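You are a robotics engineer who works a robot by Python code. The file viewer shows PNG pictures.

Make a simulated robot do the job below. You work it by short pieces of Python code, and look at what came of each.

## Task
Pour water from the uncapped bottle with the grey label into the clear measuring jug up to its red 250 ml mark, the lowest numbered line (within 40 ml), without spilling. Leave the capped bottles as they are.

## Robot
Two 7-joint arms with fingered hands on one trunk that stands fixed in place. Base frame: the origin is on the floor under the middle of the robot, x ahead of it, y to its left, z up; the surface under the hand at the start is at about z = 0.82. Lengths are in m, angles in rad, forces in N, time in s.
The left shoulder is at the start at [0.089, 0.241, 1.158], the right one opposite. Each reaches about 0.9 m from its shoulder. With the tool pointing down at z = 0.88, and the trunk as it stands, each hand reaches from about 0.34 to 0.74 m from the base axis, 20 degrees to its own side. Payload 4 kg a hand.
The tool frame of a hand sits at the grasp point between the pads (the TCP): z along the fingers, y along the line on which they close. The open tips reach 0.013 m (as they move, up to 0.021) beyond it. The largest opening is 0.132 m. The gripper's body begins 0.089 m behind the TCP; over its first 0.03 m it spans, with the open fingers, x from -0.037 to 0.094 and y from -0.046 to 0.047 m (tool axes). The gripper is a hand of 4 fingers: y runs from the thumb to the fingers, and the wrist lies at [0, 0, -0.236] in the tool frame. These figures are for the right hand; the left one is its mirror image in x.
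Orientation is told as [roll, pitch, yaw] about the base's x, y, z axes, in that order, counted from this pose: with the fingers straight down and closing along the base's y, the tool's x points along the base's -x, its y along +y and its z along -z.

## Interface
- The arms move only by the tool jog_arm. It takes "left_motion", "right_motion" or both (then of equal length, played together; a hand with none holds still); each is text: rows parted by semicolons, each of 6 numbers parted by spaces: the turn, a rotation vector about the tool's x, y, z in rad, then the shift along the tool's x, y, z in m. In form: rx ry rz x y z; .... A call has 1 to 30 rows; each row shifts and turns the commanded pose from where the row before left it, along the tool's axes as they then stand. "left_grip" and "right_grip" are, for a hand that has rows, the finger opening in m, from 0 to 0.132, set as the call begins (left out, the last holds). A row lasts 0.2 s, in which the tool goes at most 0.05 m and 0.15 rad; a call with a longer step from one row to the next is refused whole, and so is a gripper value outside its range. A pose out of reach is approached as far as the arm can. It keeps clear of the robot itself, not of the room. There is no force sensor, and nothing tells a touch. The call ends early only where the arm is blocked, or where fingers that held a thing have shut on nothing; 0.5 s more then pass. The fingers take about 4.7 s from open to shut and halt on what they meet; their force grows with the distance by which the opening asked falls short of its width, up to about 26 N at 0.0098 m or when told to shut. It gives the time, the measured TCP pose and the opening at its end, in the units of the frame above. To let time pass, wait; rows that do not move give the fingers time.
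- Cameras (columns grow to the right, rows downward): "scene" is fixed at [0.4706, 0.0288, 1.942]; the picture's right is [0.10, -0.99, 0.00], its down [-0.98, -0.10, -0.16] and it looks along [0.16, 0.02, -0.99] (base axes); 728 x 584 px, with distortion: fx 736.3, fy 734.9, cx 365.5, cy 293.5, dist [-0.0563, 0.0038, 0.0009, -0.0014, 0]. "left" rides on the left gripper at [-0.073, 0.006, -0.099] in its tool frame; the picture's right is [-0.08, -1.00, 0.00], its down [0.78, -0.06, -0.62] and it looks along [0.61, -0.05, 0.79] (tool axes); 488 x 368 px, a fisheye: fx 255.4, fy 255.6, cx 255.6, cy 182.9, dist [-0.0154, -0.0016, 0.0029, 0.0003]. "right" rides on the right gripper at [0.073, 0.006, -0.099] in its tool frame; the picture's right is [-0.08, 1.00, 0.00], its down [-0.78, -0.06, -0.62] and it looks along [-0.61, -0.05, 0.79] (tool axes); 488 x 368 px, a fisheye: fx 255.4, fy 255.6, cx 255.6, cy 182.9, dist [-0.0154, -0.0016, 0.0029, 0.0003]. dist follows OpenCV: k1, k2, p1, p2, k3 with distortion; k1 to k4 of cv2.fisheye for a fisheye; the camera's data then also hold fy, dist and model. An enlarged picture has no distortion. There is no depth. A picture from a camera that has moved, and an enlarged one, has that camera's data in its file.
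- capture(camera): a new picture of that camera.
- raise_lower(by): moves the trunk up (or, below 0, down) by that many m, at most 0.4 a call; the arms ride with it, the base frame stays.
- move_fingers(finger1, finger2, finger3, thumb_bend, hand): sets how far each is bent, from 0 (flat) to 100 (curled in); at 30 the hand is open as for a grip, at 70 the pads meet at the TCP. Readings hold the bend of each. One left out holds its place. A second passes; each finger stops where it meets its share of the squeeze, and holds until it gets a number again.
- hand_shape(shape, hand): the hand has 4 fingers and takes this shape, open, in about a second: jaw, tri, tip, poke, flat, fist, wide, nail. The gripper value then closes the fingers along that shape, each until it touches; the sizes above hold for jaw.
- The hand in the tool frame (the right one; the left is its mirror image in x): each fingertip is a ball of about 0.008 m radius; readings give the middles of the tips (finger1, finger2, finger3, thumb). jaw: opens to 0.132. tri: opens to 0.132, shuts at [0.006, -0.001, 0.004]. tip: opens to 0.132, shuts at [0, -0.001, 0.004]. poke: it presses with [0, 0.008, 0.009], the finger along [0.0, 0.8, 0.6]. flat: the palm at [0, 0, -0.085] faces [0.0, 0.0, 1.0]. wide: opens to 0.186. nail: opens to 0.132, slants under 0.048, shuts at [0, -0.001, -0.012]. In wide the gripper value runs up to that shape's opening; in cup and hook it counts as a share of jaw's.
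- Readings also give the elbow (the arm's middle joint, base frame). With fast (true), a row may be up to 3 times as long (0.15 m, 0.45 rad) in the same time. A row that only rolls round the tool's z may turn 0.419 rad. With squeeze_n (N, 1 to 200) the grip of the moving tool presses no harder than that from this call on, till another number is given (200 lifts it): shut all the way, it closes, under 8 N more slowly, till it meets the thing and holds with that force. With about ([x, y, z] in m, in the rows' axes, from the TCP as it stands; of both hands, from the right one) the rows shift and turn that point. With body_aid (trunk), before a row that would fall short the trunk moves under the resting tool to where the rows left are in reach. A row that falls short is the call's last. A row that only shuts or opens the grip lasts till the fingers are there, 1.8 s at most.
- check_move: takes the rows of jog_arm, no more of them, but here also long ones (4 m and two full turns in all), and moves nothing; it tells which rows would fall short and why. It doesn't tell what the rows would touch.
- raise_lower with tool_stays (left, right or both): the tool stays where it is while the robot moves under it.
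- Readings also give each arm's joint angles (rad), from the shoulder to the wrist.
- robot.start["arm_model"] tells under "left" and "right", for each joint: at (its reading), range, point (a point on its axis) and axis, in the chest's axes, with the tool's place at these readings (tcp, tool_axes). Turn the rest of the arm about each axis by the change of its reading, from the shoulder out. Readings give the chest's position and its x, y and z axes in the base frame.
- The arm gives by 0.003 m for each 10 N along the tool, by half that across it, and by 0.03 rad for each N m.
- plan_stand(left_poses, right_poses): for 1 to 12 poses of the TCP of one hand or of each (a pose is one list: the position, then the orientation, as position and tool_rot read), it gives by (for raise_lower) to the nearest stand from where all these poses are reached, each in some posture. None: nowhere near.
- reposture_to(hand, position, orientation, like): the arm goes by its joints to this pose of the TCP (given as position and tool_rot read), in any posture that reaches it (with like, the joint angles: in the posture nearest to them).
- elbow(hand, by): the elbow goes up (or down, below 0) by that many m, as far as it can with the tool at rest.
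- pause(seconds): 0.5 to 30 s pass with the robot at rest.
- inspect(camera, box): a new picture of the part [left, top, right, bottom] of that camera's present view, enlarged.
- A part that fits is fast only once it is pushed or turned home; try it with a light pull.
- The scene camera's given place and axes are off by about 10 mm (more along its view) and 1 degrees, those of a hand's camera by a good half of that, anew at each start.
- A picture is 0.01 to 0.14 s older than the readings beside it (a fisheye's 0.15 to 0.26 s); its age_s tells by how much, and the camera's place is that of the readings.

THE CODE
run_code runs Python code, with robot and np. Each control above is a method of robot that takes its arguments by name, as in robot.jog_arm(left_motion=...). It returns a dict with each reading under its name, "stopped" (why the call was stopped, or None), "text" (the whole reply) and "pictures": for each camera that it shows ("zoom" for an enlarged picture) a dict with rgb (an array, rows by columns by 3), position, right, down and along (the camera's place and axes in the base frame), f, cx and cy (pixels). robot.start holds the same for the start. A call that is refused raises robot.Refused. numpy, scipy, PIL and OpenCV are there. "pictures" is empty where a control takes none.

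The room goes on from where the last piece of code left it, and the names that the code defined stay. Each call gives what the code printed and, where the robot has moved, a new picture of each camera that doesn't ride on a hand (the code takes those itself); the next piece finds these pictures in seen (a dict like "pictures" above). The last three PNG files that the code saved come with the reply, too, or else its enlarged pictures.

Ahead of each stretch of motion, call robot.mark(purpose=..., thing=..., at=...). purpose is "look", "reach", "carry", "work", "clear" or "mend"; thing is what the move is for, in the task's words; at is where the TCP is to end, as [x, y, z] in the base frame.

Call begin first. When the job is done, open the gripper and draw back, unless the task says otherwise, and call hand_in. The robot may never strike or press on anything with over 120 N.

Request:
begin()

```text
The code runs in /workdir/runs/start0.
time_s: 0.0
left_position: [0.4905, 0.2232, 1.2869]
left_tool_rot: [-0.001, 0.002, 0.0]
left_opening: 0.1318
left_shape: jaw
left_bend: [30.0, 30.0, 30.0, 30.0]
left_fingertips: [[-0.0231, 0.074, 0.0055], [0.0, 0.0737, 0.0048], [0.0222, 0.074, 0.0056], [-0.0001, -0.0763, 0.0043]]
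left_joint angles: [2.758, 0.583, 1.089, 1.415, 2.361, 1.866, -0.831]
left_elbow: [0.2534, 0.4101, 1.4061]
right_position: [0.5739, -0.263, 1.267]
right_tool_rot: [0.0, 0.001, 0.001]
right_opening: 0.1321
right_shape: jaw
right_bend: [30.0, 30.0, 30.0, 30.0]
right_fingertips: [[0.023, 0.0738, 0.0052], [0.0002, 0.0743, 0.0053], [-0.0231, 0.0747, 0.0049], [0.0, -0.075, 0.0039]]
right_joint angles: [2.862, 0.119, 0.133, 1.094, -0.162, -1.627, -1.508]
right_elbow: [0.2624, -0.2801, 1.4551]
trunk travel left (down, up): [-0.173, 0.179]
chest position: [0.07, 0.0004, 1.1615]
chest axes: [[0.9883, -0.0002, -0.1526], [0.0002, 1.0, 0.0], [0.1526, 0.0, 0.9883]]
at 0 s; pictures: scene
```

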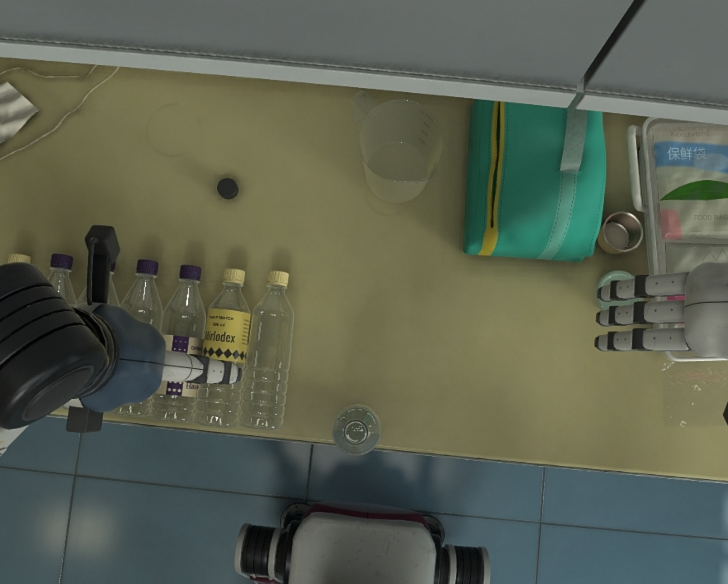

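```python
import json
from PIL import Image
print(robot.start.keys())
print(robot.start['text'])
print(json.dumps(robot.start['arm_model'],default=str))
def save(p,name):
    Image.fromarray(np.asarray(p['rgb']).astype(np.uint8)).save(name)
z1=robot.inspect(camera='scene',box=[330,70,470,220])
z2=robot.inspect(camera='scene',box=[305,380,405,470])
print(z1['text'])
for z,n in((z1,'jug.png'),(z2,'bot.png')):
    p=z['pictures']['zoom']; save(p,n); print({k:v for k,v in p.items() if k!='rgb'},p['rgb'].shape)
```

```text
dict_keys(['stopped', 'text', 'time_s', 'left_position', 'left_tool_rot', 'left_opening', 'left_shape', 'left_bend', 'left_fingertips', 'left_joint angles', 'left_elbow', 'right_position', 'right_tool_rot', 'right_opening', 'right_shape', 'right_bend', 'right_fingertips', 'right_joint angles', 'right_elbow', 'trunk travel left (down, up)', 'chest position', 'chest axes', 'pictures', 'arm_model'])
time_s: 0.0
left_position: [0.4905, 0.2232, 1.2869]
left_tool_rot: [-0.001, 0.002, 0.0]
left_opening: 0.1318
left_shape: jaw
left_bend: [30.0, 30.0, 30.0, 30.0]
left_fingertips: [[-0.0231, 0.074, 0.0055], [0.0, 0.0737, 0.0048], [0.0222, 0.074, 0.0056], [-0.0001, -0.0763, 0.0043]]
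left_joint angles: [2.758, 0.583, 1.089, 1.415, 2.361, 1.866, -0.831]
left_elbow: [0.2534, 0.4101, 1.4061]
right_position: [0.5739, -0.263, 1.267]
right_tool_rot: [0.0, 0.001, 0.001]
right_opening: 0.1321
right_shape: jaw
right_bend: [30.0, 30.0, 30.0, 30.0]
right_fingertips: [[0.023, 0.0738, 0.0052], [0.0002, 0.0743, 0.0053], [-0.0231, 0.0747, 0.0049], [0.0, -0.075, 0.0039]]
right_joint angles: [2.862, 0.119, 0.133, 1.094, -0.162, -1.627, -1.508]
right_elbow: [0.2624, -0.2801, 1.4551]
trunk travel left (down, up): [-0.173, 0.179]
chest position: [0.07, 0.0004, 1.1615]
chest axes: [[0.9883, -0.0002, -0.1526], [0.0002, 1.0, 0.0], [0.1526, 0.0, 0.9883]]
{"left": {"at": [2.75727, 0.58311, 1.08856, 1.41564, 2.36161, 1.86541, -0.83043], "range": [[-1.15192, 2.96706], [-0.40143, 2.56563], [-2.56563, 2.56563], [0.03491, 2.51327], [-2.86234, 2.86234], [-2.00713, 2.00713], [-3.00197, 3.00197]], "point": [[0.02, 0.1702, 0.0], [0.02, 0.2412, 0.0], [0.0522, 0.2979, 0.0797], [0.146, 0.4077, 0.2741], [0.2188, 0.3622, 0.336], [0.3597, 0.2232, 0.4211], [0.3681, 0.2232, 0.3667]], "axis": [[0.0, -1.0, 0.0], [-0.9271, 0.0, 0.3749], [-0.3129, -0.5507, -0.7739], [0.7257, 0.3871, -0.5689], [-0.6538, 0.6456, -0.3947], [0.6667, 0.7382, 0.1031], [-0.1527, -0.0001, 0.9883]], "slides": [false, false, false, false, false, false, false], "tcp": [0.3958, 0.2232, 0.1875], "tool_axes": [[-0.9883, 0.0001, -0.1527], [0.0001, 1.0, 0.0001], [0.1527, 0.0001, -0.9883]]}, "right": {"at": [2.86199, 0.11816, 0.13334, 1.0945, -0.16284, -1.62734, -1.50709], "range": [[-1.15192, 2.96706], [-0.40143, 2.56563], [-2.56563, 2.56563], [0.03491, 2.51327], [-2.86234, 2.86234], [-2.00713, 2.00713], [-3.00197, 3.00197]], "point": [[0.02, -0.1702, 0.0], [0.02, -0.2412, 0.0], [0.0482, -0.2533, 0.0983], [0.1432, -0.2777, 0.3197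], [0.2362, -0.2763, 0.3702], [0.4465, -0.2627, 0.415], [0.4548, -0.2627, 0.3606]], "axis": [[0.0, -1.0, 0.0], [0.9612, 0.0, -0.2759], [0.274, -0.1179, 0.9545], [-0.0955, 0.9842, 0.149], [0.9761, 0.0632, 0.2079], [0.0626, -0.998, 0.0097], [0.1526, 0.0, -0.9883]], "slides": [false, false, false, false, false, false, false], "tcp": [0.4825, -0.2627, 0.1814], "tool_axes": [[-0.9883, 0.0003, -0.1526], [0.0003, 1.0, 0.0], [0.1526, 0.0, -0.9883]]}}
3.83 times; it has an f, cx and cy of its own
{'position': array([0.4706, 0.0288, 1.942 ]), 'right': array([ 0.1008, -0.9949,  0.    ]), 'down': array([-0.982 , -0.0995, -0.1604]), 'along': array([ 0.1596,  0.0162, -0.9871]), 'f': 2816.6, 'cx': 230.4, 'cy': 863.0, 'age_s': 0.025} (581, 728, 3)
{'position': array([0.4706, 0.0288, 1.942 ]), 'right': array([ 0.1008, -0.9949,  0.    ]), 'down': array([-0.982 , -0.0995, -0.1604]), 'along': array([ 0.1596,  0.0162, -0.9871]), 'f': 4718.4, 'cx': 431.1, 'cy': -555.6, 'age_s': 0.025} (581, 728, 3)
at 0 s; pictures: jug.png, bot.png
```

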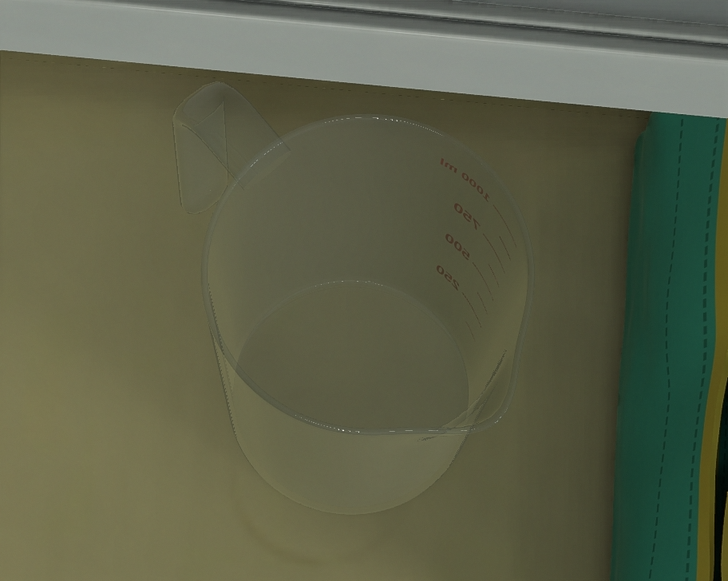

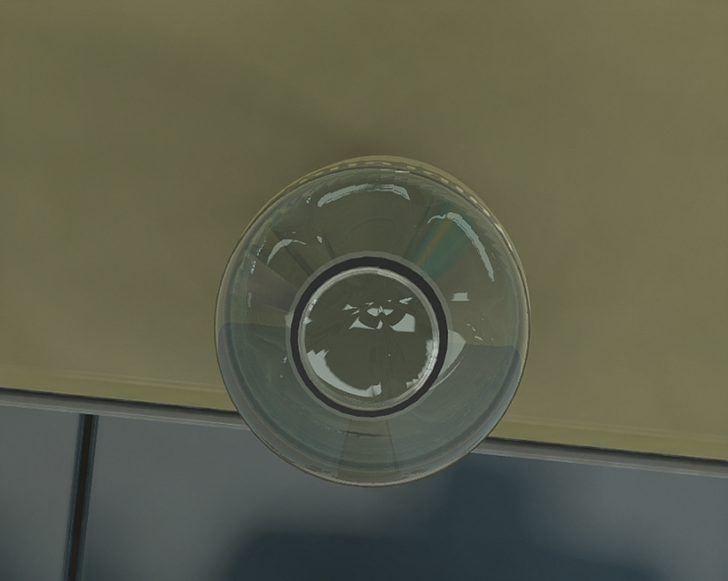

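```python
cl=robot.capture(camera='left');cr=robot.capture(camera='right')
pl0=cl['pictures']['left'];pr0=cr['pictures']['right']
for p,n in((pl0,'l.png'),(pr0,'r.png')):
    Image.fromarray(p['rgb']).resize((976,736),Image.LANCZOS).save(n); print({k:v for k,v in p.items() if k!='rgb'},p['rgb'].shape)
```

```text
{'position': array([0.5631, 0.2285, 1.3863]), 'right': array([ 0.0763, -0.9971,  0.0017]), 'down': array([-0.7847, -0.0589,  0.617 ]), 'along': array([-0.6152, -0.0484, -0.787 ]), 'f': 255.4, 'cx': 255.6, 'cy': 182.9, 'fy': 255.6, 'dist': array([-0.0154, -0.0016,  0.0029,  0.0003]), 'model': 'fisheye', 'age_s': 0.208} (368, 488, 3)
{'position': array([ 0.5002, -0.2566,  1.3657]), 'right': array([7.690e-02, 9.971e-01, 2.000e-04]), 'down': array([ 0.7838, -0.0606,  0.6181]), 'along': array([ 0.6162, -0.0475, -0.7861]), 'f': 255.4, 'cx': 255.6, 'cy': 182.9, 'fy': 255.6, 'dist': array([-0.0154, -0.0016,  0.0029,  0.0003]), 'model': 'fisheye', 'age_s': 0.207} (368, 488, 3)
at 0 s; pictures: l.png, r.png
```

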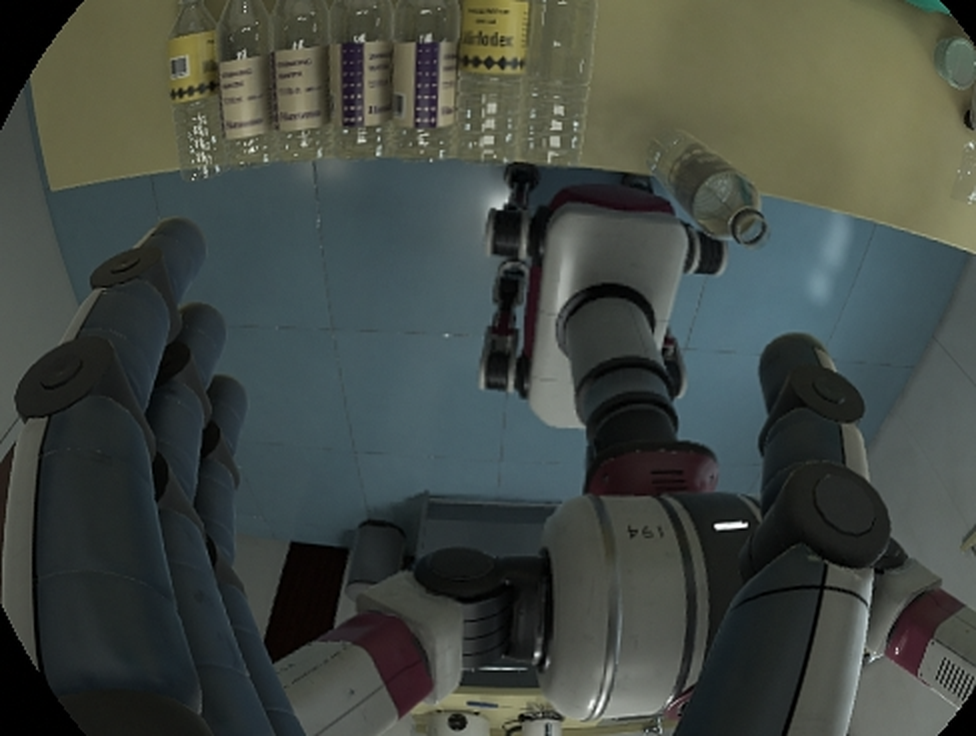

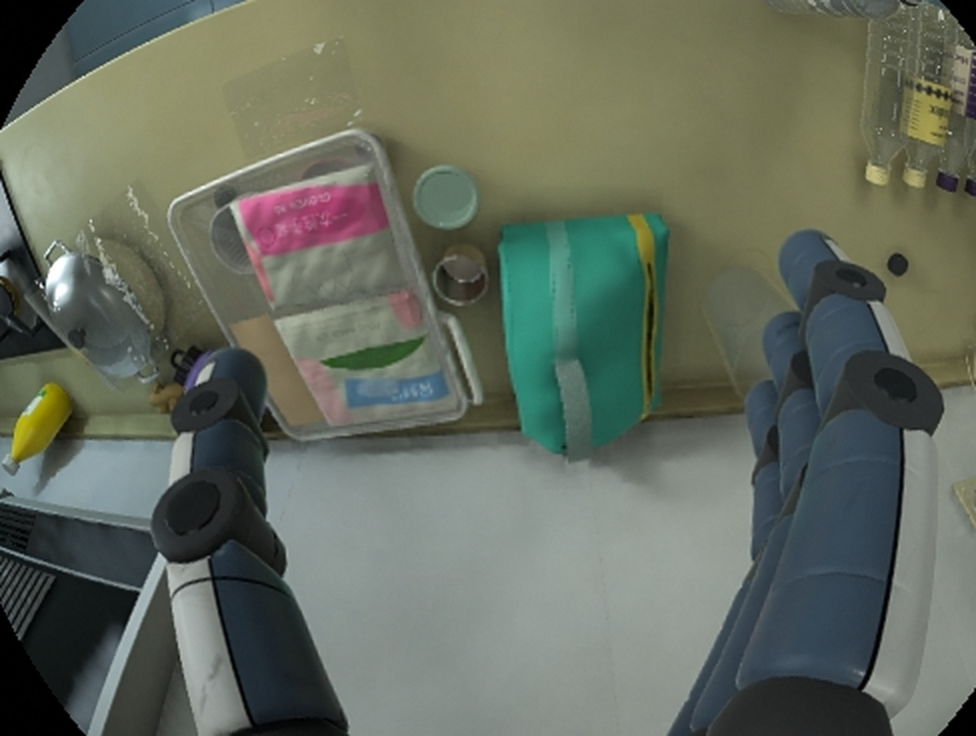

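```python
zl=robot.inspect(camera='left',box=[310,50,400,135])['pictures']['zoom']
zr=robot.inspect(camera='right',box=[330,115,430,215])['pictures']['zoom']
zr2=robot.inspect(camera='right',box=[370,0,488,60])['pictures']['zoom']
for p,n in((zl,'a.png'),(zr,'b.png'),(zr2,'c.png')):
    save(p,n); print({k:v for k,v in p.items() if k!='rgb'},p['rgb'].shape)
```

```text
{'position': array([0.5631, 0.2285, 1.3863]), 'right': array([ 0.0763, -0.9971,  0.0017]), 'down': array([-0.7847, -0.0589,  0.617 ]), 'along': array([-0.6152, -0.0484, -0.787 ]), 'f': 971.9, 'cx': -213.1, 'cy': 659.9, 'age_s': 0.208} (488, 488, 3)
{'position': array([ 0.5002, -0.2566,  1.3657]), 'right': array([7.690e-02, 9.971e-01, 2.000e-04]), 'down': array([ 0.7838, -0.0606,  0.6181]), 'along': array([ 0.6162, -0.0475, -0.7861]), 'f': 890.5, 'cx': -268.3, 'cy': 323.2, 'age_s': 0.207} (488, 488, 3)
{'position': array([ 0.5002, -0.2566,  1.3657]), 'right': array([7.690e-02, 9.971e-01, 2.000e-04]), 'down': array([ 0.7838, -0.0606,  0.6181]), 'along': array([ 0.6162, -0.0475, -0.7861]), 'f': 302.4, 'cx': -160.8, 'cy': 648.4, 'age_s': 0.207} (488, 488, 3)
at 0 s; pictures: a.png, b.png, c.png
```

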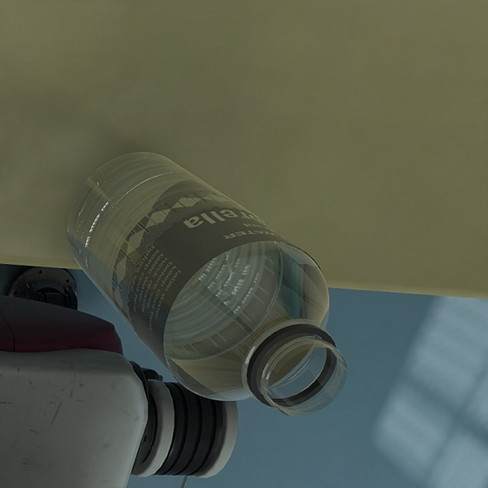

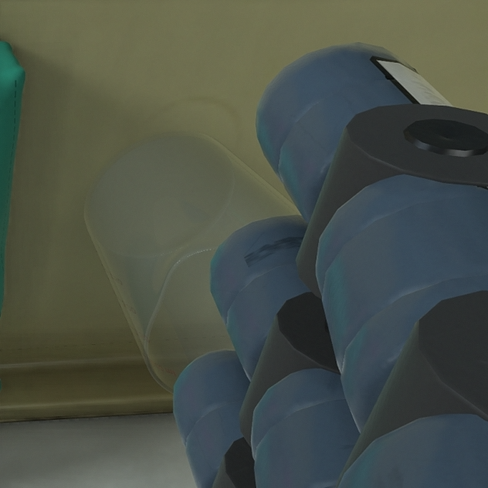

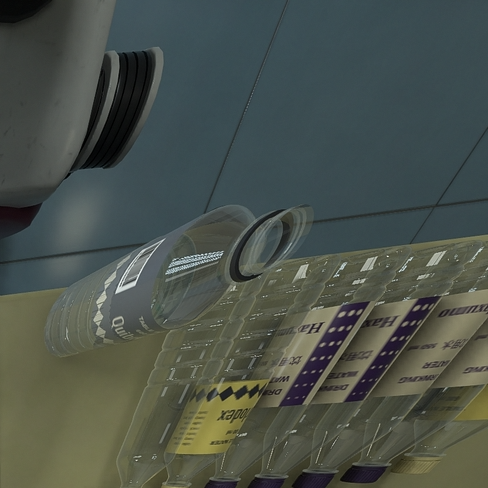

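```python
import cv2
from scipy.spatial.transform import Rotation as Rot
from scipy.optimize import least_squares
np.set_printoptions(precision=4,suppress=True,linewidth=160)
zj=z1['pictures']['zoom'];zb=z2['pictures']['zoom']
sc0=robot.start['pictures']['scene']
print({k:v for k,v in sc0.items() if k!='rgb'})
def ray(p,u,v):
    if 'dist' in p:
        K=np.array([[p['f'],0,p['cx']],[0,p.get('fy',p['f']),p['cy']],[0,0,1.]])
        pt=np.array([[[u,v]]],float)
        if p.get('model')=='fisheye': x,y=cv2.fisheye.undistortPoints(pt,K,np.array(p['dist'],float))[0,0]
        else: x,y=cv2.undistortPoints(pt,K,np.array(p['dist'],float))[0,0]
    else: x=(u-p['cx'])/p['f'];y=(v-p['cy'])/p['f']
    d=x*np.array(p['right'])+y*np.array(p['down'])+np.array(p['along'])
    return np.array(p['position']),d/np.linalg.norm(d)
def proj(p,X):
    X=np.atleast_2d(X)-p['position']
    c=np.stack([X@p['right'],X@p['down'],X@p['along']],1)
    if 'dist' in p:
        K=np.array([[p['f'],0,p['cx']],[0,p.get('fy',p['f']),p['cy']],[0,0,1.]])
        if p.get('model')=='fisheye': return cv2.fisheye.projectPoints(c[None],np.zeros(3),np.zeros(3),K,np.array(p['dist'],float))[0].reshape(-1,2)
        return cv2.projectPoints(c,np.zeros(3),np.zeros(3),K,np.array(p['dist'],float))[0].reshape(-1,2)
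    return np.stack([p['cx']+p['f']*c[:,0]/c[:,2],p['cy']+p['f']*c[:,1]/c[:,2]],1)
def onz(p,u,v,z):
    o,d=ray(p,u,v);return o+d*(z-o[2])/d[2]
def tri(obs):
    A=np.zeros((3,3));b=np.zeros(3);rs=[ray(*o) for o in obs]
    for o,d in rs:
        M=np.eye(3)-np.outer(d,d);A+=M;b+=M@o
    X=np.linalg.solve(A,b)
    return X,[round(float(np.linalg.norm(np.cross(X-o,d))),4) for o,d in rs]
print('mouth',tri([(zb,369,338),(zl,308,377),(zr2,290,233)]),tri([(zl,308,377),(zr2,290,233)]))
print('ring',tri([(zb,369,336),(zl,292,365),(zr2,266,246)]),tri([(zl,292,365),(zr2,266,246)]))
print('base',onz(zl,130,212,.82),onz(zr2,75,322,.82),onz(zb,373,300,.82))
print('cap',tri([(sc0,228,188),(pr0,449,132)]))
print('green cap',tri([(sc0,617,291),(pr0,223,98.5),(pl0,480,31)]))
print('yellow cap',tri([(sc0,279,279),(pr0,438.5,87.5)]))
print('jug bottom',onz(zj,352,397,.82),onz(zj,236,397,.82),onz(zj,468,397,.82),onz(zj,352,281,.82),onz(zj,352,514,.82), onz(zr,160,200,.82))
for z in (.94,.96,.98,1.0):
    print(z,onz(zj,368,274,z),onz(zj,203,274,z),onz(zj,534,274,z))
```

```text
{'position': array([0.4706, 0.0288, 1.942 ]), 'right': array([ 0.1008, -0.9949,  0.    ]), 'down': array([-0.982 , -0.0995, -0.1604]), 'along': array([ 0.1596,  0.0162, -0.9871]), 'f': 736.3, 'cx': 365.5, 'cy': 293.5, 'fy': 734.9, 'dist': array([-0.0563,  0.0038,  0.0009, -0.0014,  0.    ]), 'model': 'radial', 'age_s': 0.025}
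mouth (array([0.4416, 0.0351, 1.0539]), [0.0056, 0.0028, 0.0074]) (array([0.4388, 0.0328, 1.053 ]), [0.0047, 0.0047])
ring (array([0.442 , 0.0354, 1.0413]), [0.0052, 0.002, 0.0062]) (array([0.4395, 0.0334, 1.0406]), [0.0036, 0.0036])
base [0.4432 0.0311 0.82  ] [0.4364 0.0421 0.82  ] [0.4488 0.0403 0.82  ]
cap (array([0.7891, 0.2818, 0.8254]), [0.0083, 0.0083])
green cap (array([ 0.6813, -0.3363,  0.8523]), [0.0091, 0.009, 0.0032])
yellow cap (array([0.6501, 0.1795, 0.8501]), [0.006, 0.006])
jug bottom [0.8519 0.0168 0.82  ] [0.847  0.0646 0.82  ] [ 0.8567 -0.0311  0.82  ] [0.9021 0.0215 0.82  ] [0.8019 0.0121 0.82  ] [0.8413 0.0192 0.82  ]
0.94 [0.8593 0.0166 0.94  ] [0.8531 0.0779 0.94  ] [ 0.8655 -0.045   0.94  ]
0.96 [0.8515 0.0169 0.96  ] [0.8454 0.0769 0.96  ] [ 0.8576 -0.0435  0.96  ]
0.98 [0.8438 0.0171 0.98  ] [0.8378 0.0759 0.98  ] [ 0.8497 -0.0421  0.98  ]
1.0 [0.836  0.0173 1.    ] [0.8302 0.0749 1.    ] [ 0.8419 -0.0406  1.    ]
at 0 s; pictures: none, as the robot has not moved
```

```python
R0=np.diag([-1.,1,-1])
def Rof(rpy): return Rot.from_euler('xyz',rpy).as_matrix()@R0
def rpyof(R): return Rot.from_matrix(R@R0.T).as_euler('xyz')
S=robot.start
pL=np.array(S['left_position']);RL=Rof(S['left_tool_rot'])
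pR=np.array(S['right_position']);RR=Rof(S['right_tool_rot'])
def intool(p,u,v,x,P,R):
    o,d=ray(p,u,v);o=R.T@(o-P);d=R.T@d
    return o+d*(x-o[0])/d[0]
for n,u,v,x in (('f1 tip',178,245,-.023),('f1 dist',123,267,-.034),('f1 mid',58,372,-.034),('th tip',795,368,0),('th dist',828,388,-.012),('th mid',838,508,-.012)):
    print(n,intool(pl0,u/2,v/2,x,pL,RL))
print('proj tips left cam',2*proj(pl0,pL+np.array(S['left_fingertips'])@RL.T))
print('proj tips right cam',2*proj(pr0,pR+np.array(S['right_fingertips'])@RR.T))
za=robot.inspect(camera='scene',box=[580,250,728,370])['pictures']['zoom']
zc=robot.inspect(camera='scene',box=[60,210,320,440])['pictures']['zoom']
def over(p,pts,name,sc=1,r=2):
    im=np.array(Image.fromarray(p['rgb']).resize((p['rgb'].shape[1]*sc,p['rgb'].shape[0]*sc),Image.LANCZOS))
    for u,v in proj(p,pts):
        if abs(u)<5000 and abs(v)<5000: cv2.circle(im,(int(round((u+.5)*sc-.5)),int(round((v+.5)*sc-.5))),r,(255,0,0),-1)
    Image.fromarray(im).save(name)
over(za,pR+np.array(S['right_fingertips'])@RR.T,'a.png')
over(zc,pL+np.array(S['left_fingertips'])@RL.T,'b.png')
zj6=robot.inspect(camera='scene',box=[345,92,466,208])['pictures']['zoom'];save(zj6,'c.png');print(zj6['f'],zj6['cx'],zj6['cy'])
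```

```text
f1 tip [-0.023   0.0886  0.0067]
f1 dist [-0.034  0.079 -0.026]
f1 mid [-0.034   0.0691 -0.0582]
th tip [ 0.     -0.08    0.0002]
th dist [-0.012  -0.0724 -0.0232]
th mid [-0.012  -0.0569 -0.0568]
proj tips left cam [[220.2323 245.2562]
 [237.449  323.5883]
 [254.9306 384.5487]
 [779.0567 357.8916]]
proj tips right cam [[798.4487 250.0368]
 [782.6253 325.6067]
 [766.1068 391.5316]
 [243.5315 363.45  ]]
3645.0 164.2 1005.6
at 0 s; pictures: a.png, b.png, c.png
```

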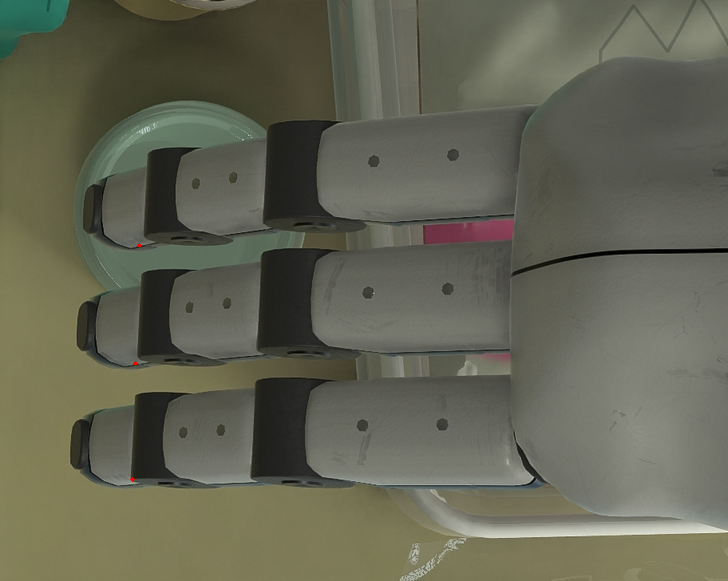

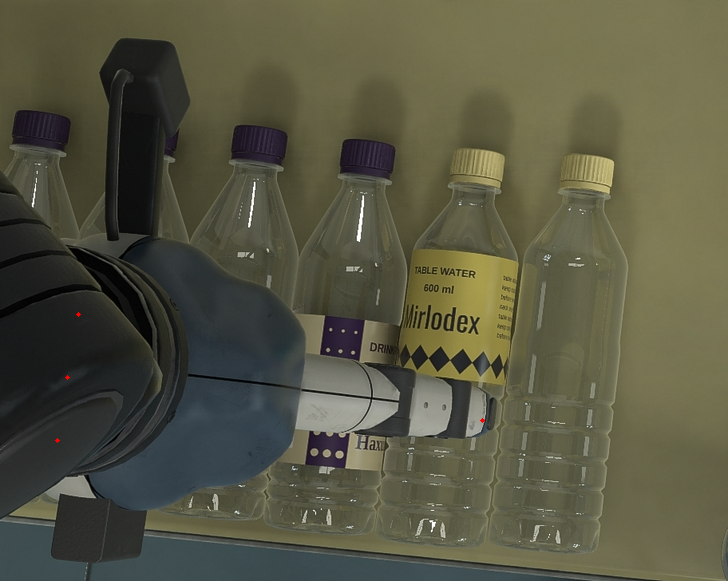

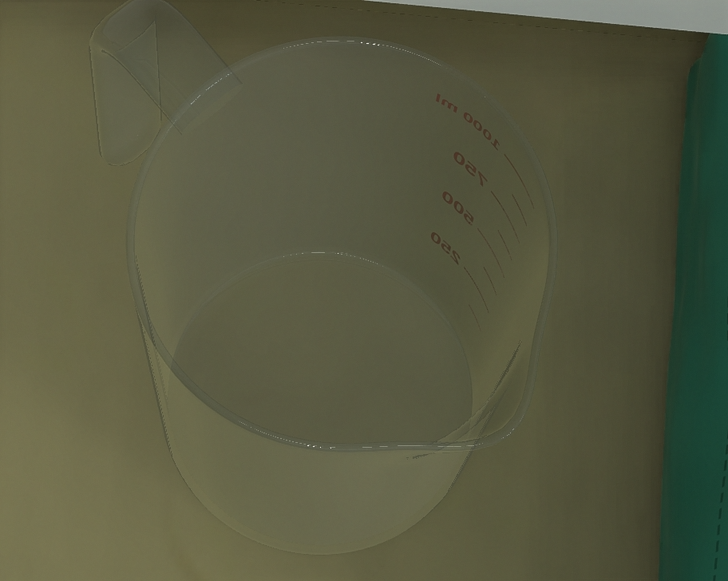

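```python
AM=S['arm_model']
def fk(q,st=S,side='left',pts=False):
    m=AM[side];R=np.eye(3);t=np.zeros(3);P=[]
    for i in range(7):
        a=np.array(m['axis'][i]);a/=np.linalg.norm(a);p=np.array(m['point'][i])
        P.append(R@p+t)
        Ri=Rot.from_rotvec(a*(q[i]-m['at'][i])).as_matrix()
        t=R@(p-Ri@p)+t;R=R@Ri
    C=np.array(st['chest axes']).T;c=np.array(st['chest position'])
    pos=C@(R@np.array(m['tcp'])+t)+c;Rt=C@R@np.array(m['tool_axes']).T
    if pts: return pos,Rt,np.array(P)@C.T+c
    return pos,Rt
print(fk(S['left_joint angles'],pts=True))
lo,hi=np.array(AM['left']['range']).T
def ik(p,R,q0,st=S,w=0.01):
    def f(q):
        a,B=fk(q,st);return np.r_[(a-p)*5,Rot.from_matrix(B@R.T).as_rotvec(),w*(q-q0)]
    r=least_squares(f,np.clip(q0,lo+1e-3,hi-1e-3),bounds=(lo,hi));return r.x,np.linalg.norm(r.fun[:6])
def side(adeg,tilt=0,pitch=0):
    a=np.radians(adeg);z=np.array([np.cos(a),-np.sin(a),0]);x=np.array([0,0,-1.]);y=np.cross(z,x)
    return np.stack([x,y,z],1)@Rot.from_rotvec([0,0,np.radians(tilt)]).as_matrix()
def rows_to(p0,Ra,poses):
    out=[]
    for p,R in poses:
        out.append(np.r_[Rot.from_matrix(Ra.T@R).as_rotvec(),Ra.T@(p-p0)]);p0,Ra=p,R
    return np.array(out)
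def txt(rows): return '; '.join(' '.join('%.6f'%v for v in r) for r in rows)
def interp(p0,Ra,p1,Rb,n):
    rv=Rot.from_matrix(Ra.T@Rb).as_rotvec()
    return [(p0+(p1-p0)*k/n,Ra@Rot.from_rotvec(rv*k/n).as_matrix()) for k in range(1,n+1)]
B=np.array([0.442,0.036,0.918])
for a in (35,45,55):
    Rg=side(a);pre=B-Rg[:,2]*0.07+[0,0,0.01]
    q=np.array(S['left_joint angles'])
    for p,R in interp(pL,RL,pre,Rg,15): q,e=ik(p,R,q)
    print(a,'pre',q,e,fk(q,pts=True)[2][3])
    q,e=ik(B,Rg,q);print('  grasp',q,e,fk(q,pts=True)[2][3])
    P1=np.array([0.83,0.14,0.95])
    for p,R in interp(B,Rg,P1,side(10),8): q,e=ik(p,R,q)
    print('  prepour',q,e,fk(q,pts=True)[2][3])
    P2=np.array([0.87,0.18,1.0])
    for p,R in interp(P1,side(10),P2,side(10,90),8): q,e=ik(p,R,q)
    print('  pour',q,e,fk(q,pts=True)[2][3])
    rows=rows_to(pL,RL,interp(pL,RL,pre,Rg,15)+[(B,Rg)]+interp(B,Rg,P1,side(10),6)+interp(P1,side(10),P2,side(10,90),6))
    print(robot.check_move(left_motion=txt(rows))['text'])
```

```text
(array([0.4898, 0.2236, 1.2869]), array([[-1.    ,  0.0006,  0.0013],
       [ 0.0006,  1.    ,  0.0004],
       [-0.0013,  0.0004, -1.    ]]), array([[0.0898, 0.1706, 1.1584],
       [0.0898, 0.2416, 1.1584],
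       [0.1338, 0.2983, 1.2323],
       [0.256 , 0.408 , 1.4103],
       [0.3373, 0.3625, 1.4604],
       [0.4895, 0.2236, 1.5233],
       [0.4896, 0.2236, 1.4683]]))
35 pre [ 1.4695  0.6914  0.5458  2.5133 -1.1824  1.5893  0.3877] 0.03149469675749773 [0.349  0.4482 1.0643]
  grasp [ 1.5209  0.5937  0.7014  2.4009 -0.9514  1.5076  0.4462] 4.2064115299986344e-05 [0.3746 0.4173 1.0761]
  prepour [ 1.6879  0.4412  0.9648  1.3586 -0.4715  0.9075  0.8192] 3.197998661362072e-05 [0.41   0.3655 1.1296]
  pour [ 1.9905  0.2167  0.3966  1.2544 -0.3244  0.8741 -0.241 ] 2.3354502926356993e-05 [0.423  0.3038 1.2204]
left hand would fall short: row 7, 8, 9, 10, 11, 12, 13, 14, 15, 16, 17, 18, 19, 20 (row 7: joint 4 at its end (1 is at the shoulder); short by 0.011 m and 0.052 rad; another posture of the arm reaches the last pose; with body_aid the robot looks for a place from which the rows are in reach)
left fingertips at the last pose, as now bent (base frame): [[0.87, 0.157, 1.074], [0.874, 0.18, 1.074], [0.878, 0.203, 1.074], [0.873, 0.18, 0.924]]
45 pre [ 1.4891  1.01    0.6654  2.4974 -1.3083  1.0885  0.5114] 4.31181761845e-05 [0.2773 0.5222 1.0891]
  grasp [ 1.4799  0.8029  0.8086  2.3688 -1.1056  1.1177  0.5056] 5.0351562687661066e-05 [0.3315 0.4732 1.0767]
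  prepour [ 1.6107  0.4822  1.1051  1.3586 -0.5102  0.8667  0.7208] 2.8943703674982555e-05 [0.403  0.3766 1.1091]
  pour [ 1.9478  0.2983  0.5413  1.2543 -0.3728  0.8404 -0.3635] 2.49404162032587e-05 [0.42   0.3274 1.2069]
left hand would fall short: row 7, 8, 9, 10, 11, 12, 13, 14, 15, 16, 17, 18, 19, 20 (row 7: joint 4 at its end (1 is at the shoulder); short by 0.006 m and 0.017 rad; another posture of the arm reaches the last pose; with body_aid the robot looks for a place from which the rows are in reach)
left fingertips at the last pose, as now bent (base frame): [[0.871, 0.157, 1.074], [0.875, 0.179, 1.074], [0.879, 0.202, 1.074], [0.874, 0.18, 0.924]]
55 pre [ 1.2589  1.2403  1.0708  2.41   -1.5838  0.6259  0.8157] 0.00013949394436518103 [0.2055 0.5576 1.0842]
  grasp [ 1.274   0.9961  1.128   2.3068 -1.3111  0.6725  0.6396] 0.00012399547183160298 [0.273  0.5147 1.0556]
  prepour [ 1.4601  0.5285  1.3625  1.3586 -0.5671  0.7893  0.5455] 2.7330138920855682e-05 [0.3888 0.3889 1.0712]
  pour [ 1.8446  0.4195  0.8049  1.2543 -0.4443  0.7738 -0.5758] 2.8432603977779843e-05 [0.4124 0.3613 1.1764]
left hand would fall short: row 8, 9, 10, 11, 12, 13, 14, 15, 16, 17, 18, 19 (row 8: joint 4 at its end (1 is at the shoulder); short by 0.023 m and 0.105 rad; another posture of the arm reaches the last pose; with body_aid the robot looks for a place from which the rows are in reach)
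left fingertips at the last pose, as now bent (base frame): [[0.87, 0.157, 1.075], [0.874, 0.18, 1.075], [0.878, 0.202, 1.075], [0.874, 0.18, 0.925]]
at 0 s; pictures: scene
```

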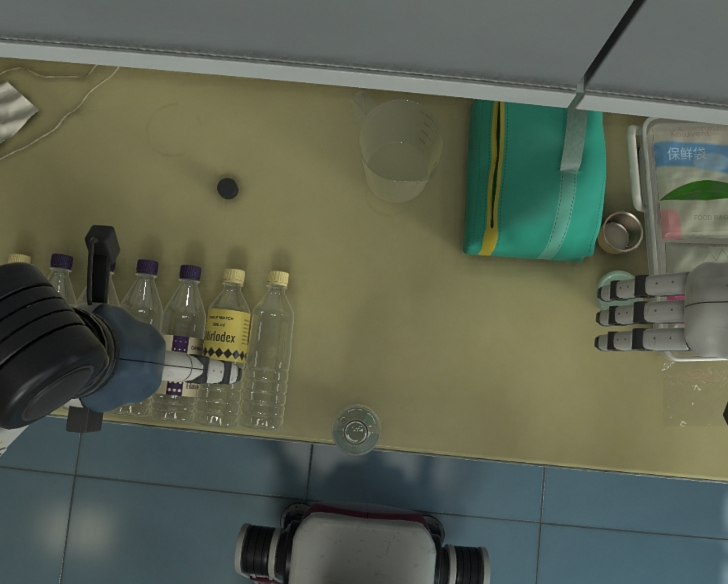

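```python
Rg=side(55);pre=B-Rg[:,2]*0.075+[0,0,0.015]
def bez(ps,t):
    ps=[np.array(p,float) for p in ps]
    while len(ps)>1: ps=[a*(1-t)+b*t for a,b in zip(ps,ps[1:])]
    return ps[0]
rv=Rot.from_matrix(RL.T@Rg).as_rotvec();print(np.linalg.norm(rv))
N=18
ctrl=[pL,[0.56,0.20,1.17],[0.45,0.12,1.04],pre]
path=[(bez(ctrl,k/N),RL@Rot.from_rotvec(rv*k/N).as_matrix()) for k in range(1,N+1)]
q=np.array(S['left_joint angles'])
tips=np.array(S['left_fingertips'])
for p,R in path:
    q,e=ik(p,R,q);T=p+tips@R.T
    print(p,q,round(e,4),'thumb',T[3],round(np.linalg.norm(T[3,:2]-B[:2]),3),'f3',T[2])
rows=rows_to(pL,RL,path+[(B,Rg)]+interp(B,Rg,P1,side(10),5)+interp(P1,side(10),P2,side(10,95),5))
print(robot.check_move(left_motion=txt(rows))['text'])
```

```text
1.7868500204655224
[0.5005 0.2188 1.2673] [ 2.7482  0.6404  1.1003  1.5125  2.3159  1.747  -0.8381] 0.0 thumb [0.4976 0.1425 1.2661] 0.12 f3 [0.482  0.2933 1.257 ]
[0.5073 0.2135 1.2475] [ 2.741   0.704   1.1092  1.6232  2.2647  1.6258 -0.8368] 0.0 thumb [0.5013 0.1374 1.2492] 0.117 f3 [0.493  0.2882 1.2327]
[0.5114 0.2074 1.2275] [ 2.7328  0.7698  1.1147  1.7387  2.207   1.5051 -0.8293] 0.0 thumb [0.502  0.1317 1.2317] 0.113 f3 [0.5015 0.2819 1.2087]
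[0.5129 0.2006 1.2074] [ 2.7229  0.8366  1.1159  1.8568  2.1403  1.3855 -0.8161] 0.0 thumb [0.4999 0.1255 1.2139] 0.107 f3 [0.5077 0.2745 1.1849]
[0.512  0.1932 1.1872] [ 2.7108  0.9038  1.1117  1.9755  2.0618  1.2674 -0.7964] 0.0 thumb [0.4953 0.1191 1.1956] 0.099 f3 [0.5118 0.2662 1.1614]
[0.509  0.1853 1.167 ] [ 2.6953  0.9704  1.1012  2.0932  1.9676  1.1516 -0.7693] 0.0 thumb [0.4885 0.1123 1.1769] 0.089 f3 [0.514  0.2571 1.1383]
[0.5042 0.1771 1.1467] [ 2.6747  1.0359  1.084   2.2079  1.8525  1.0395 -0.7328] 0.0 thumb [0.4798 0.1055 1.1578] 0.079 f3 [0.5145 0.2473 1.1157]
[0.4977 0.1686 1.1264] [ 2.6454  1.0999  1.0604  2.3176  1.7101  0.933  -0.6841] 0.0001 thumb [0.4695 0.0986 1.1384] 0.068 f3 [0.5135 0.237  1.0936]
[0.4899 0.1601 1.1062] [ 2.6012  1.1623  1.0331  2.4197  1.5326  0.8355 -0.621 ] 0.0001 thumb [0.4579 0.0918 1.1187] 0.058 f3 [0.5112 0.2263 1.0721]
[0.481  0.1515 1.0861] [ 2.5327  1.2226  1.0071  2.5109  1.3139  0.75   -0.5426] 0.0001 thumb [0.4452 0.0852 1.0987] 0.049 f3 [0.5077 0.2153 1.0512]
[0.4712 0.1431 1.0661] [ 2.4909  1.2553  0.932   2.5133  1.2248  0.6159 -0.6051] 0.0762 thumb [0.4317 0.0789 1.0784] 0.044 f3 [0.5033 0.2042 1.031 ]
[0.4608 0.1349 1.0463] [ 2.4781  1.2836  0.7901  2.5133  1.0582  0.4347 -0.6223] 0.1368 thumb [0.4177 0.0729 1.0579] 0.044 f3 [0.4982 0.1931 1.0114]
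[0.45   0.1271 1.0267] [ 2.3931  1.3166  0.6876  2.5133  0.6173  0.2599 -0.407 ] 0.1707 thumb [0.4035 0.0674 1.0372] 0.05 f3 [0.4925 0.1822 0.9927]
[0.4391 0.1197 1.0073] [ 1.9793  1.3832  0.9215  2.5133 -0.1031  0.2049  0.0469] 0.1713 thumb [0.3894 0.0624 1.0164] 0.059 f3 [0.4865 0.1716 0.9747]
[0.4283 0.113  0.9882] [ 1.6462  1.3826  1.0704  2.5133 -0.8648  0.2873  0.5747] 0.139 thumb [0.3756 0.0581 0.9956] 0.07 f3 [0.4803 0.1614 0.9575]
[0.4178 0.1069 0.9695] [ 1.5248  1.3444  1.0295  2.5133 -1.1823  0.4374  0.7056] 0.0804 thumb [0.3624 0.0546 0.9747] 0.082 f3 [0.4742 0.1519 0.9411]
[0.408  0.1017 0.951 ] [ 1.4375  1.3052  0.9929  2.5133 -1.3131  0.5551  0.6838] 0.0035 thumb [0.3501 0.0519 0.9538] 0.093 f3 [0.4683 0.1431 0.9255]
[0.399  0.0974 0.933 ] [ 1.3705  1.246   0.9517  2.4267 -1.5849  0.6554  0.8271] 0.0001 thumb [0.3389 0.0502 0.9331] 0.104 f3 [0.4628 0.1353 0.9108]
left hand would fall short: row 11, 12, 13, 14, 15, 16, 17, 18, 19, 20, 21 (row 11: joint 4 at its end (1 is at the shoulder); short by 0.024 m and 0.105 rad; another posture of the arm reaches the last pose; with body_aid the robot looks for a place from which the rows are in reach)
left fingertips at the last pose, as now bent (base frame): [[0.869, 0.15, 1.072], [0.873, 0.173, 1.074], [0.877, 0.195, 1.076], [0.875, 0.186, 0.924]]
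at 0 s; pictures: scene
```

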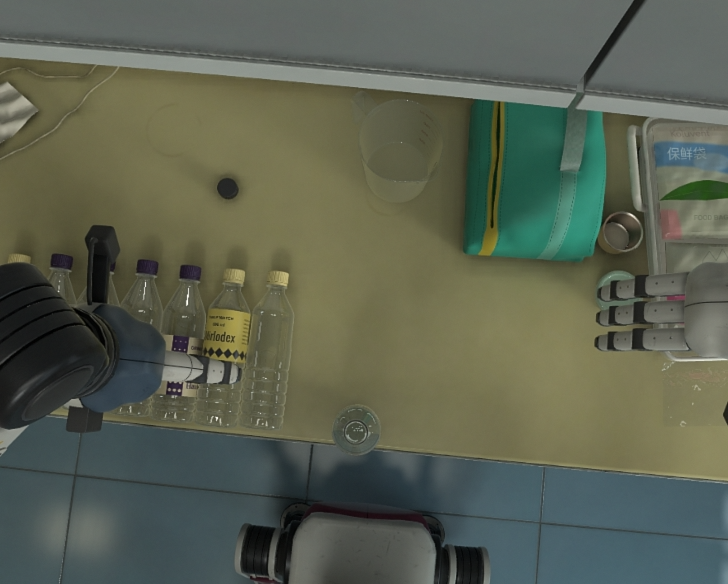

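```python
print('lying base',onz(sc0,262,428,.85),onz(sc0,285,428,.85),onz(sc0,294,320,.85),'edge',onz(sc0,300,442,.82),onz(sc0,100,419,.82),onz(sc0,500,461,.82))
Rg=side(58);B=np.array([0.442,0.036,0.925]);pre=B-Rg[:,2]*0.08+[0,0,0.015]
hand=np.array([[x,y,z] for x in(-.033,.033) for y,z in((.082,.01),(.066,.01),(.07,-.055),(.047,-.11))]+[[0,-.085,.01],[0,-.068,.012],[0,-.07,-.055],[0,-.05,-.055],[-.09,0,-.09],[0,0,-.085]])
q0=np.array(S['left_joint angles'])
qe,e=ik(pre,Rg,np.array([1.37,1.246,.95,2.42,-1.58,.655,.827]));print(qe,e)
N=20
def mk(x):
    c=x.reshape(3,7);return [bez([q0,*c,qe],k/N) for k in range(N+1)]
def cost(x):
    Q=mk(x);F=[fk(q) for q in Q];r=[]
    for k in range(1,N+1):
        p,R=F[k];r+=list((p-F[k-1][0])*10)+list(Rot.from_matrix(F[k-1][1].T@R).as_rotvec()*2)+list((Q[k]-Q[k-1])*0.7)
        H=p+hand@R.T
        d=np.hypot(np.linalg.norm(H[:,:2]-B[:2],axis=1),np.maximum(0,H[:,2]-1.03))
        r+=[30*max(0,0.085-d.min()),10*max(0,Q[k][3]-2.44),5*max(0,0.5-Q[k][5]),30*max(0,0.905-H[:,2].min())]
    return r
x0=np.array([q0+(qe-q0)*t for t in(.25,.5,.75)]).ravel()
sol=least_squares(cost,x0,max_nfev=40)
Q=mk(sol.x);path=[fk(q) for q in Q[1:]]
for q,(p,R) in zip(Q[1:],path):
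    H=p+hand@R.T;print(p,R[:,2],q,round(np.linalg.norm(H[:,:2]-B[:2],axis=1).min(),3),round(H[:,2].min(),3))
rows=rows_to(pL,RL,path);print(np.linalg.norm(rows[:,:3],axis=1),np.linalg.norm(rows[:,3:],axis=1))
rows=rows_to(pL,RL,path+[(B,Rg)]+interp(B,Rg,P1,side(10),4)+interp(P1,side(10),P2,side(10,95),4))
print(robot.check_move(left_motion=txt(rows))['text'])
```

```text
lying base [0.4333 0.1771 0.85  ] [0.4368 0.1436 0.85  ] [0.5964 0.1489 0.85  ] edge [0.4176 0.122  0.82  ] [0.4199 0.4273 0.82  ] [ 0.4194 -0.1787  0.82  ]
[ 1.4307  1.2893  0.9392  2.4134 -1.7154  0.5901  0.9907] 9.866473245808593e-05
[0.4929 0.2222 1.2596] [ 0.1181 -0.0278 -0.9926] [ 2.7474  0.6884  1.1389  1.6011  2.2622  1.7282 -0.7596] 0.113 1.244
[0.4983 0.2175 1.2336] [ 0.2315 -0.0628 -0.9709] [ 2.741   0.773   1.1533  1.764   2.1663  1.5849 -0.7083] 0.111 1.212
[0.5059 0.2119 1.2078] [ 0.3335 -0.1012 -0.9374] [ 2.7343  0.842   1.1403  1.9053  2.0641  1.4403 -0.6678] 0.109 1.181
[0.5152 0.2067 1.182 ] [ 0.4227 -0.1415 -0.8952] [ 2.7237  0.9003  1.1073  2.0263  1.9477  1.2981 -0.6301] 0.109 1.151
[0.5254 0.2026 1.1566] [ 0.5002 -0.1828 -0.8464] [ 2.706   0.9517  1.0609  2.1286  1.8114  1.1616 -0.5886] 0.11 1.121
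[0.5355 0.1996 1.1319] [ 0.5678 -0.2253 -0.7918] [ 2.6788  0.9995  1.0068  2.2134  1.6506  1.0335 -0.5379] 0.114 1.094
[0.5446 0.1974 1.1083] [ 0.6261 -0.2692 -0.7319] [ 2.6402  1.0459  0.9503  2.2824  1.4626  0.9162 -0.474 ] 0.117 1.067
[0.5517 0.1959 1.086 ] [ 0.6756 -0.3141 -0.6671] [ 2.5891  1.0928  0.8955  2.337   1.2464  0.8115 -0.3943] 0.12 1.043
[0.556  0.1949 1.065 ] [ 0.7163 -0.359  -0.5984] [ 2.5248  1.1411  0.8461  2.3786  1.0025  0.7209 -0.2972] 0.12 1.02
[0.5568 0.1945 1.0452] [ 0.7485 -0.4022 -0.5273] [ 2.4474  1.191   0.805   2.4088  0.7331  0.6454 -0.1828] 0.119 0.999
[0.5537 0.1949 1.0265] [ 0.7726 -0.442  -0.4559] [ 2.3578  1.2419  0.7742  2.429   0.4419  0.5853 -0.0523] 0.115 0.98
[0.5467 0.196  1.0088] [ 0.7891 -0.4777 -0.3862] [2.2571 1.2925 0.7552 2.4407 0.1345 0.5406 0.0918] 0.109 0.962
[0.5358 0.1974 0.9925] [ 0.7982 -0.5104 -0.3202] [ 2.1475  1.3409  0.7484  2.4455 -0.1821  0.5111  0.2455] 0.103 0.947
[0.5211 0.1981 0.9777] [ 0.7987 -0.543  -0.2596] [ 2.0315  1.3843  0.7538  2.4449 -0.4991  0.4956  0.4037] 0.095 0.934
[0.5032 0.1965 0.9649] [ 0.7884 -0.5799 -0.2054] [ 1.9125  1.4191  0.7704  2.4404 -0.8062  0.4929  0.56  ] 0.088 0.924
[0.4826 0.191  0.9543] [ 0.7646 -0.6248 -0.1582] [ 1.7943  1.441   0.7967  2.4335 -1.0914  0.5011  0.7063] 0.083 0.916
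[0.4603 0.18   0.946 ] [ 0.7252 -0.6786 -0.1171] [ 1.6816  1.4451  0.8302  2.4258 -1.341   0.518   0.8337] 0.082 0.91
[0.4379 0.1624 0.9405] [ 0.6702 -0.738  -0.0793] [ 1.5794  1.4257  0.8679  2.4189 -1.5397  0.5406  0.9316] 0.085 0.907
[0.4172 0.1374 0.9383] [ 0.6031 -0.7966 -0.0407] [ 1.4936  1.3761  0.9057  2.4142 -1.6707  0.5659  0.9883] 0.088 0.905
[0.3996 0.1038 0.94  ] [ 0.53  -0.848 -0.   ] [ 1.4307  1.2893  0.9392  2.4134 -1.7154  0.5901  0.9907] 0.096 0.907
[0.1243 0.1228 0.1173 0.1106 0.1048 0.1007 0.0981 0.0963 0.0945 0.0919 0.0884 0.0842 0.0804 0.0781 0.0783 0.0815 0.0873 0.0937 0.098  0.0984] [0.0275 0.0269 0.0274 0.0279 0.0277 0.0269 0.0254 0.0235 0.0215 0.0198 0.019  0.019  0.0197 0.0208 0.0221 0.0239 0.0262 0.029  0.0325 0.038 ]
every row is in reach
left fingertips at the last pose, as now bent (base frame): [[0.869, 0.15, 1.072], [0.873, 0.173, 1.074], [0.877, 0.196, 1.076], [0.875, 0.186, 0.924]]
at 0 s; pictures: scene
```

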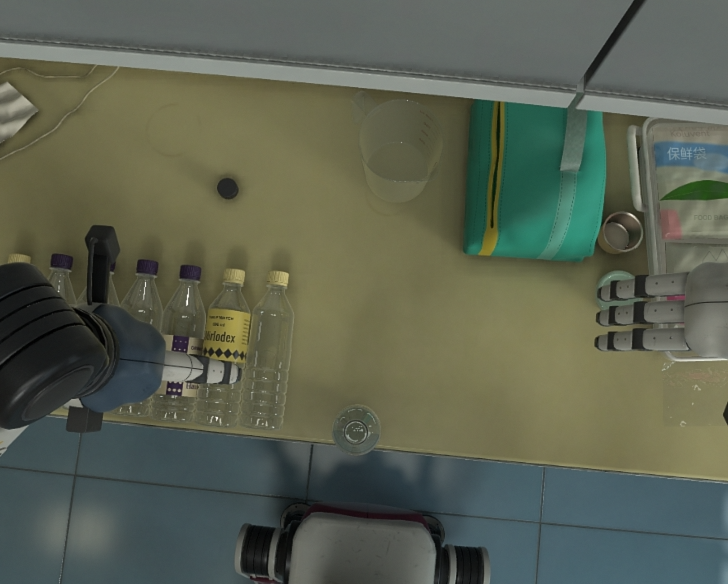

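```python
bump={12:.003,13:.007,14:.011,15:.014,16:.015,17:.014,18:.011,19:.006}
path=[(p+[0,0,bump.get(k+1,0)],R) for k,(p,R) in enumerate(path)]
path[-1]=(pre,Rg)
cmd=[pL.copy(),R0.copy()]
last=S
def go(poses,**kw):
    global last
    rows=rows_to(cmd[0],cmd[1],poses)
    r=robot.jog_arm(left_motion=txt(rows),**kw);last=r
    cmd[0],cmd[1]=poses[-1][0].copy(),poses[-1][1].copy()
    Rm=Rof(r['left_tool_rot'])
    print('t',r['time_s'],'stopped',r['stopped'],'pos',r['left_position'],'err',np.array(r['left_position'])-cmd[0],Rot.from_matrix(cmd[1].T@Rm).as_rotvec(),'open',r['left_opening'],'q',r['left_joint angles'],'elbow',r['left_elbow'])
    return r
robot.mark(purpose='reach',thing='uncapped bottle with the grey label',at=[0.446,0.029,0.925])
r=go(path[:14]);print(r['text']);print(r['pictures'].keys())
pl1=robot.capture(camera='left')['pictures']['left'];st1=r
Image.fromarray(pl1['rgb']).resize((976,736),Image.LANCZOS).save('a.png')
```

```text
t 3.3 stopped None pos [0.5191, 0.1986, 0.988] err [-0.002   0.0005 -0.0007] [-0.0018 -0.0024  0.0022] open 0.1319 q [1.78, 1.438, 1.065, 2.466, -0.335, 0.464, 0.225] elbow [0.161, 0.5774, 1.1477]
time_s: 3.3
left_position: [0.5191, 0.1986, 0.988]
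left_tool_rot: [-0.404, -1.287, -0.176]
left_opening: 0.1319
left_shape: jaw
left_bend: [30.0, 30.0, 30.0, 30.0]
left_fingertips: [[-0.0231, 0.074, 0.0055], [0.0, 0.0737, 0.0048], [0.0222, 0.074, 0.0056], [-0.0001, -0.0763, 0.0043]]
left_joint angles: [1.78, 1.438, 1.065, 2.466, -0.335, 0.464, 0.225]
left_elbow: [0.161, 0.5774, 1.1477]
right_position: [0.574, -0.263, 1.267]
right_tool_rot: [0.0, 0.001, 0.001]
right_opening: 0.1321
right_shape: jaw
right_bend: [30.0, 30.0, 30.0, 30.0]
right_fingertips: [[0.023, 0.0738, 0.0052], [0.0002, 0.0743, 0.0053], [-0.0231, 0.0747, 0.0049], [0.0, -0.075, 0.0039]]
right_joint angles: [2.862, 0.119, 0.133, 1.094, -0.162, -1.627, -1.506]
right_elbow: [0.2624, -0.2801, 1.4551]
left joints allow a turn about the tool's z of: [4.887, -2.967]
trunk travel left (down, up): [-0.173, 0.179]
chest position: [0.0701, 0.0004, 1.1615]
chest axes: [[0.9883, 0.0, -0.1527], [0.0, 1.0, 0.0], [0.1527, 0.0, 0.9883]]
dict_keys([])
at 3 s; pictures: scene, a.png
```

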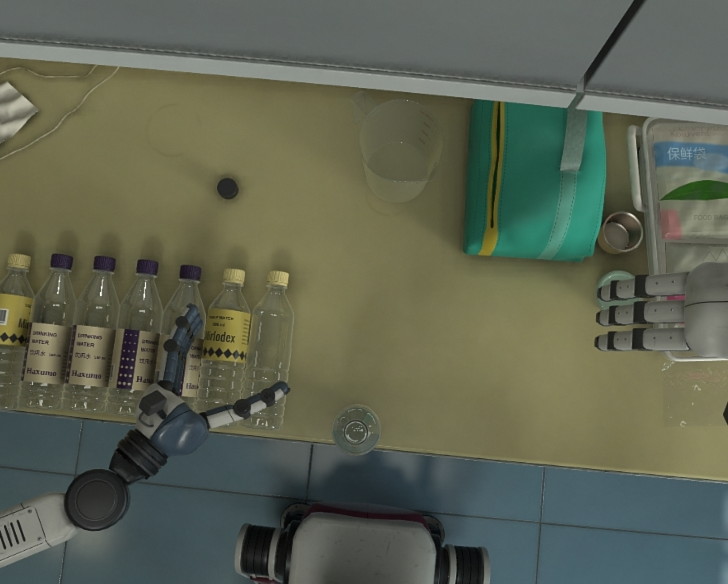

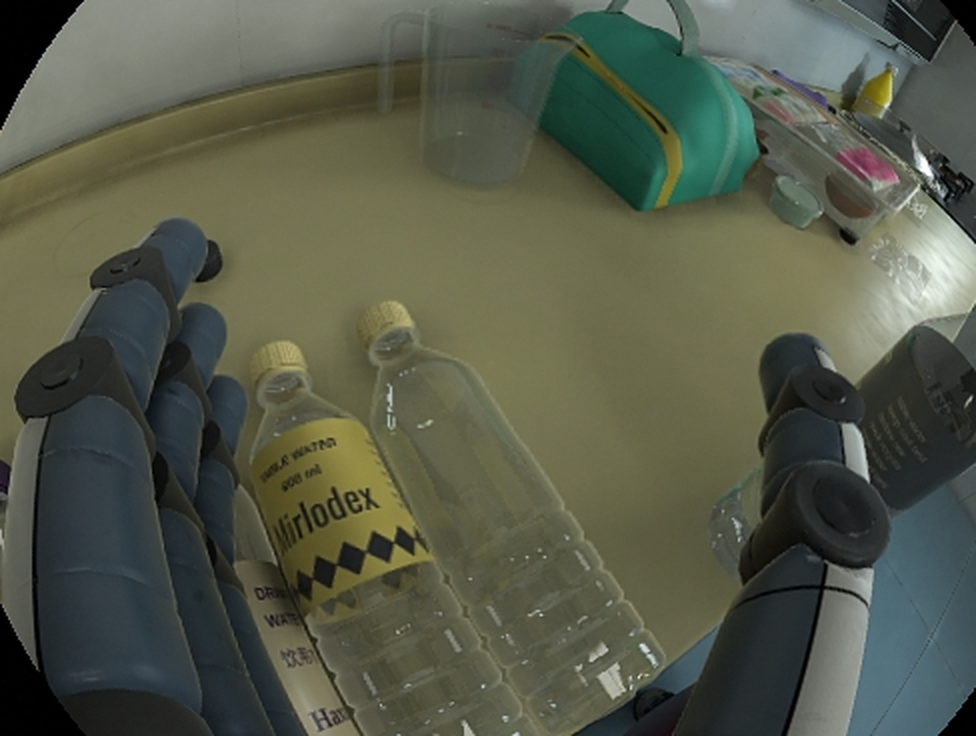

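```python
zl1=robot.inspect(camera='left',box=[165,0,305,100])['pictures']['zoom']
zl2=robot.inspect(camera='left',box=[345,130,488,310])['pictures']['zoom']
def big(p,name,sc=2,gain=None):
    im=p['rgb'].astype(float)
    if gain: im=np.clip((im-im.mean((0,1)))*gain+120,0,255)
    Image.fromarray(im.astype(np.uint8)).resize((im.shape[1]*sc,im.shape[0]*sc),Image.LANCZOS).save(name)
big(zl1,'a.png');big(zl2,'b.png')
print(robot.check_move(left_motion=txt(rows_to(cmd[0],cmd[1],path[14:]+[(B+Rg[:,2]*.008,Rg)])))['text'])
```

```text
every row is in reach
left fingertips at the last pose, as now bent (base frame): [[0.511, 0.065, 0.947], [0.511, 0.065, 0.924], [0.511, 0.065, 0.901], [0.383, -0.014, 0.924]]
at 3 s; pictures: scene, a.png, b.png
```

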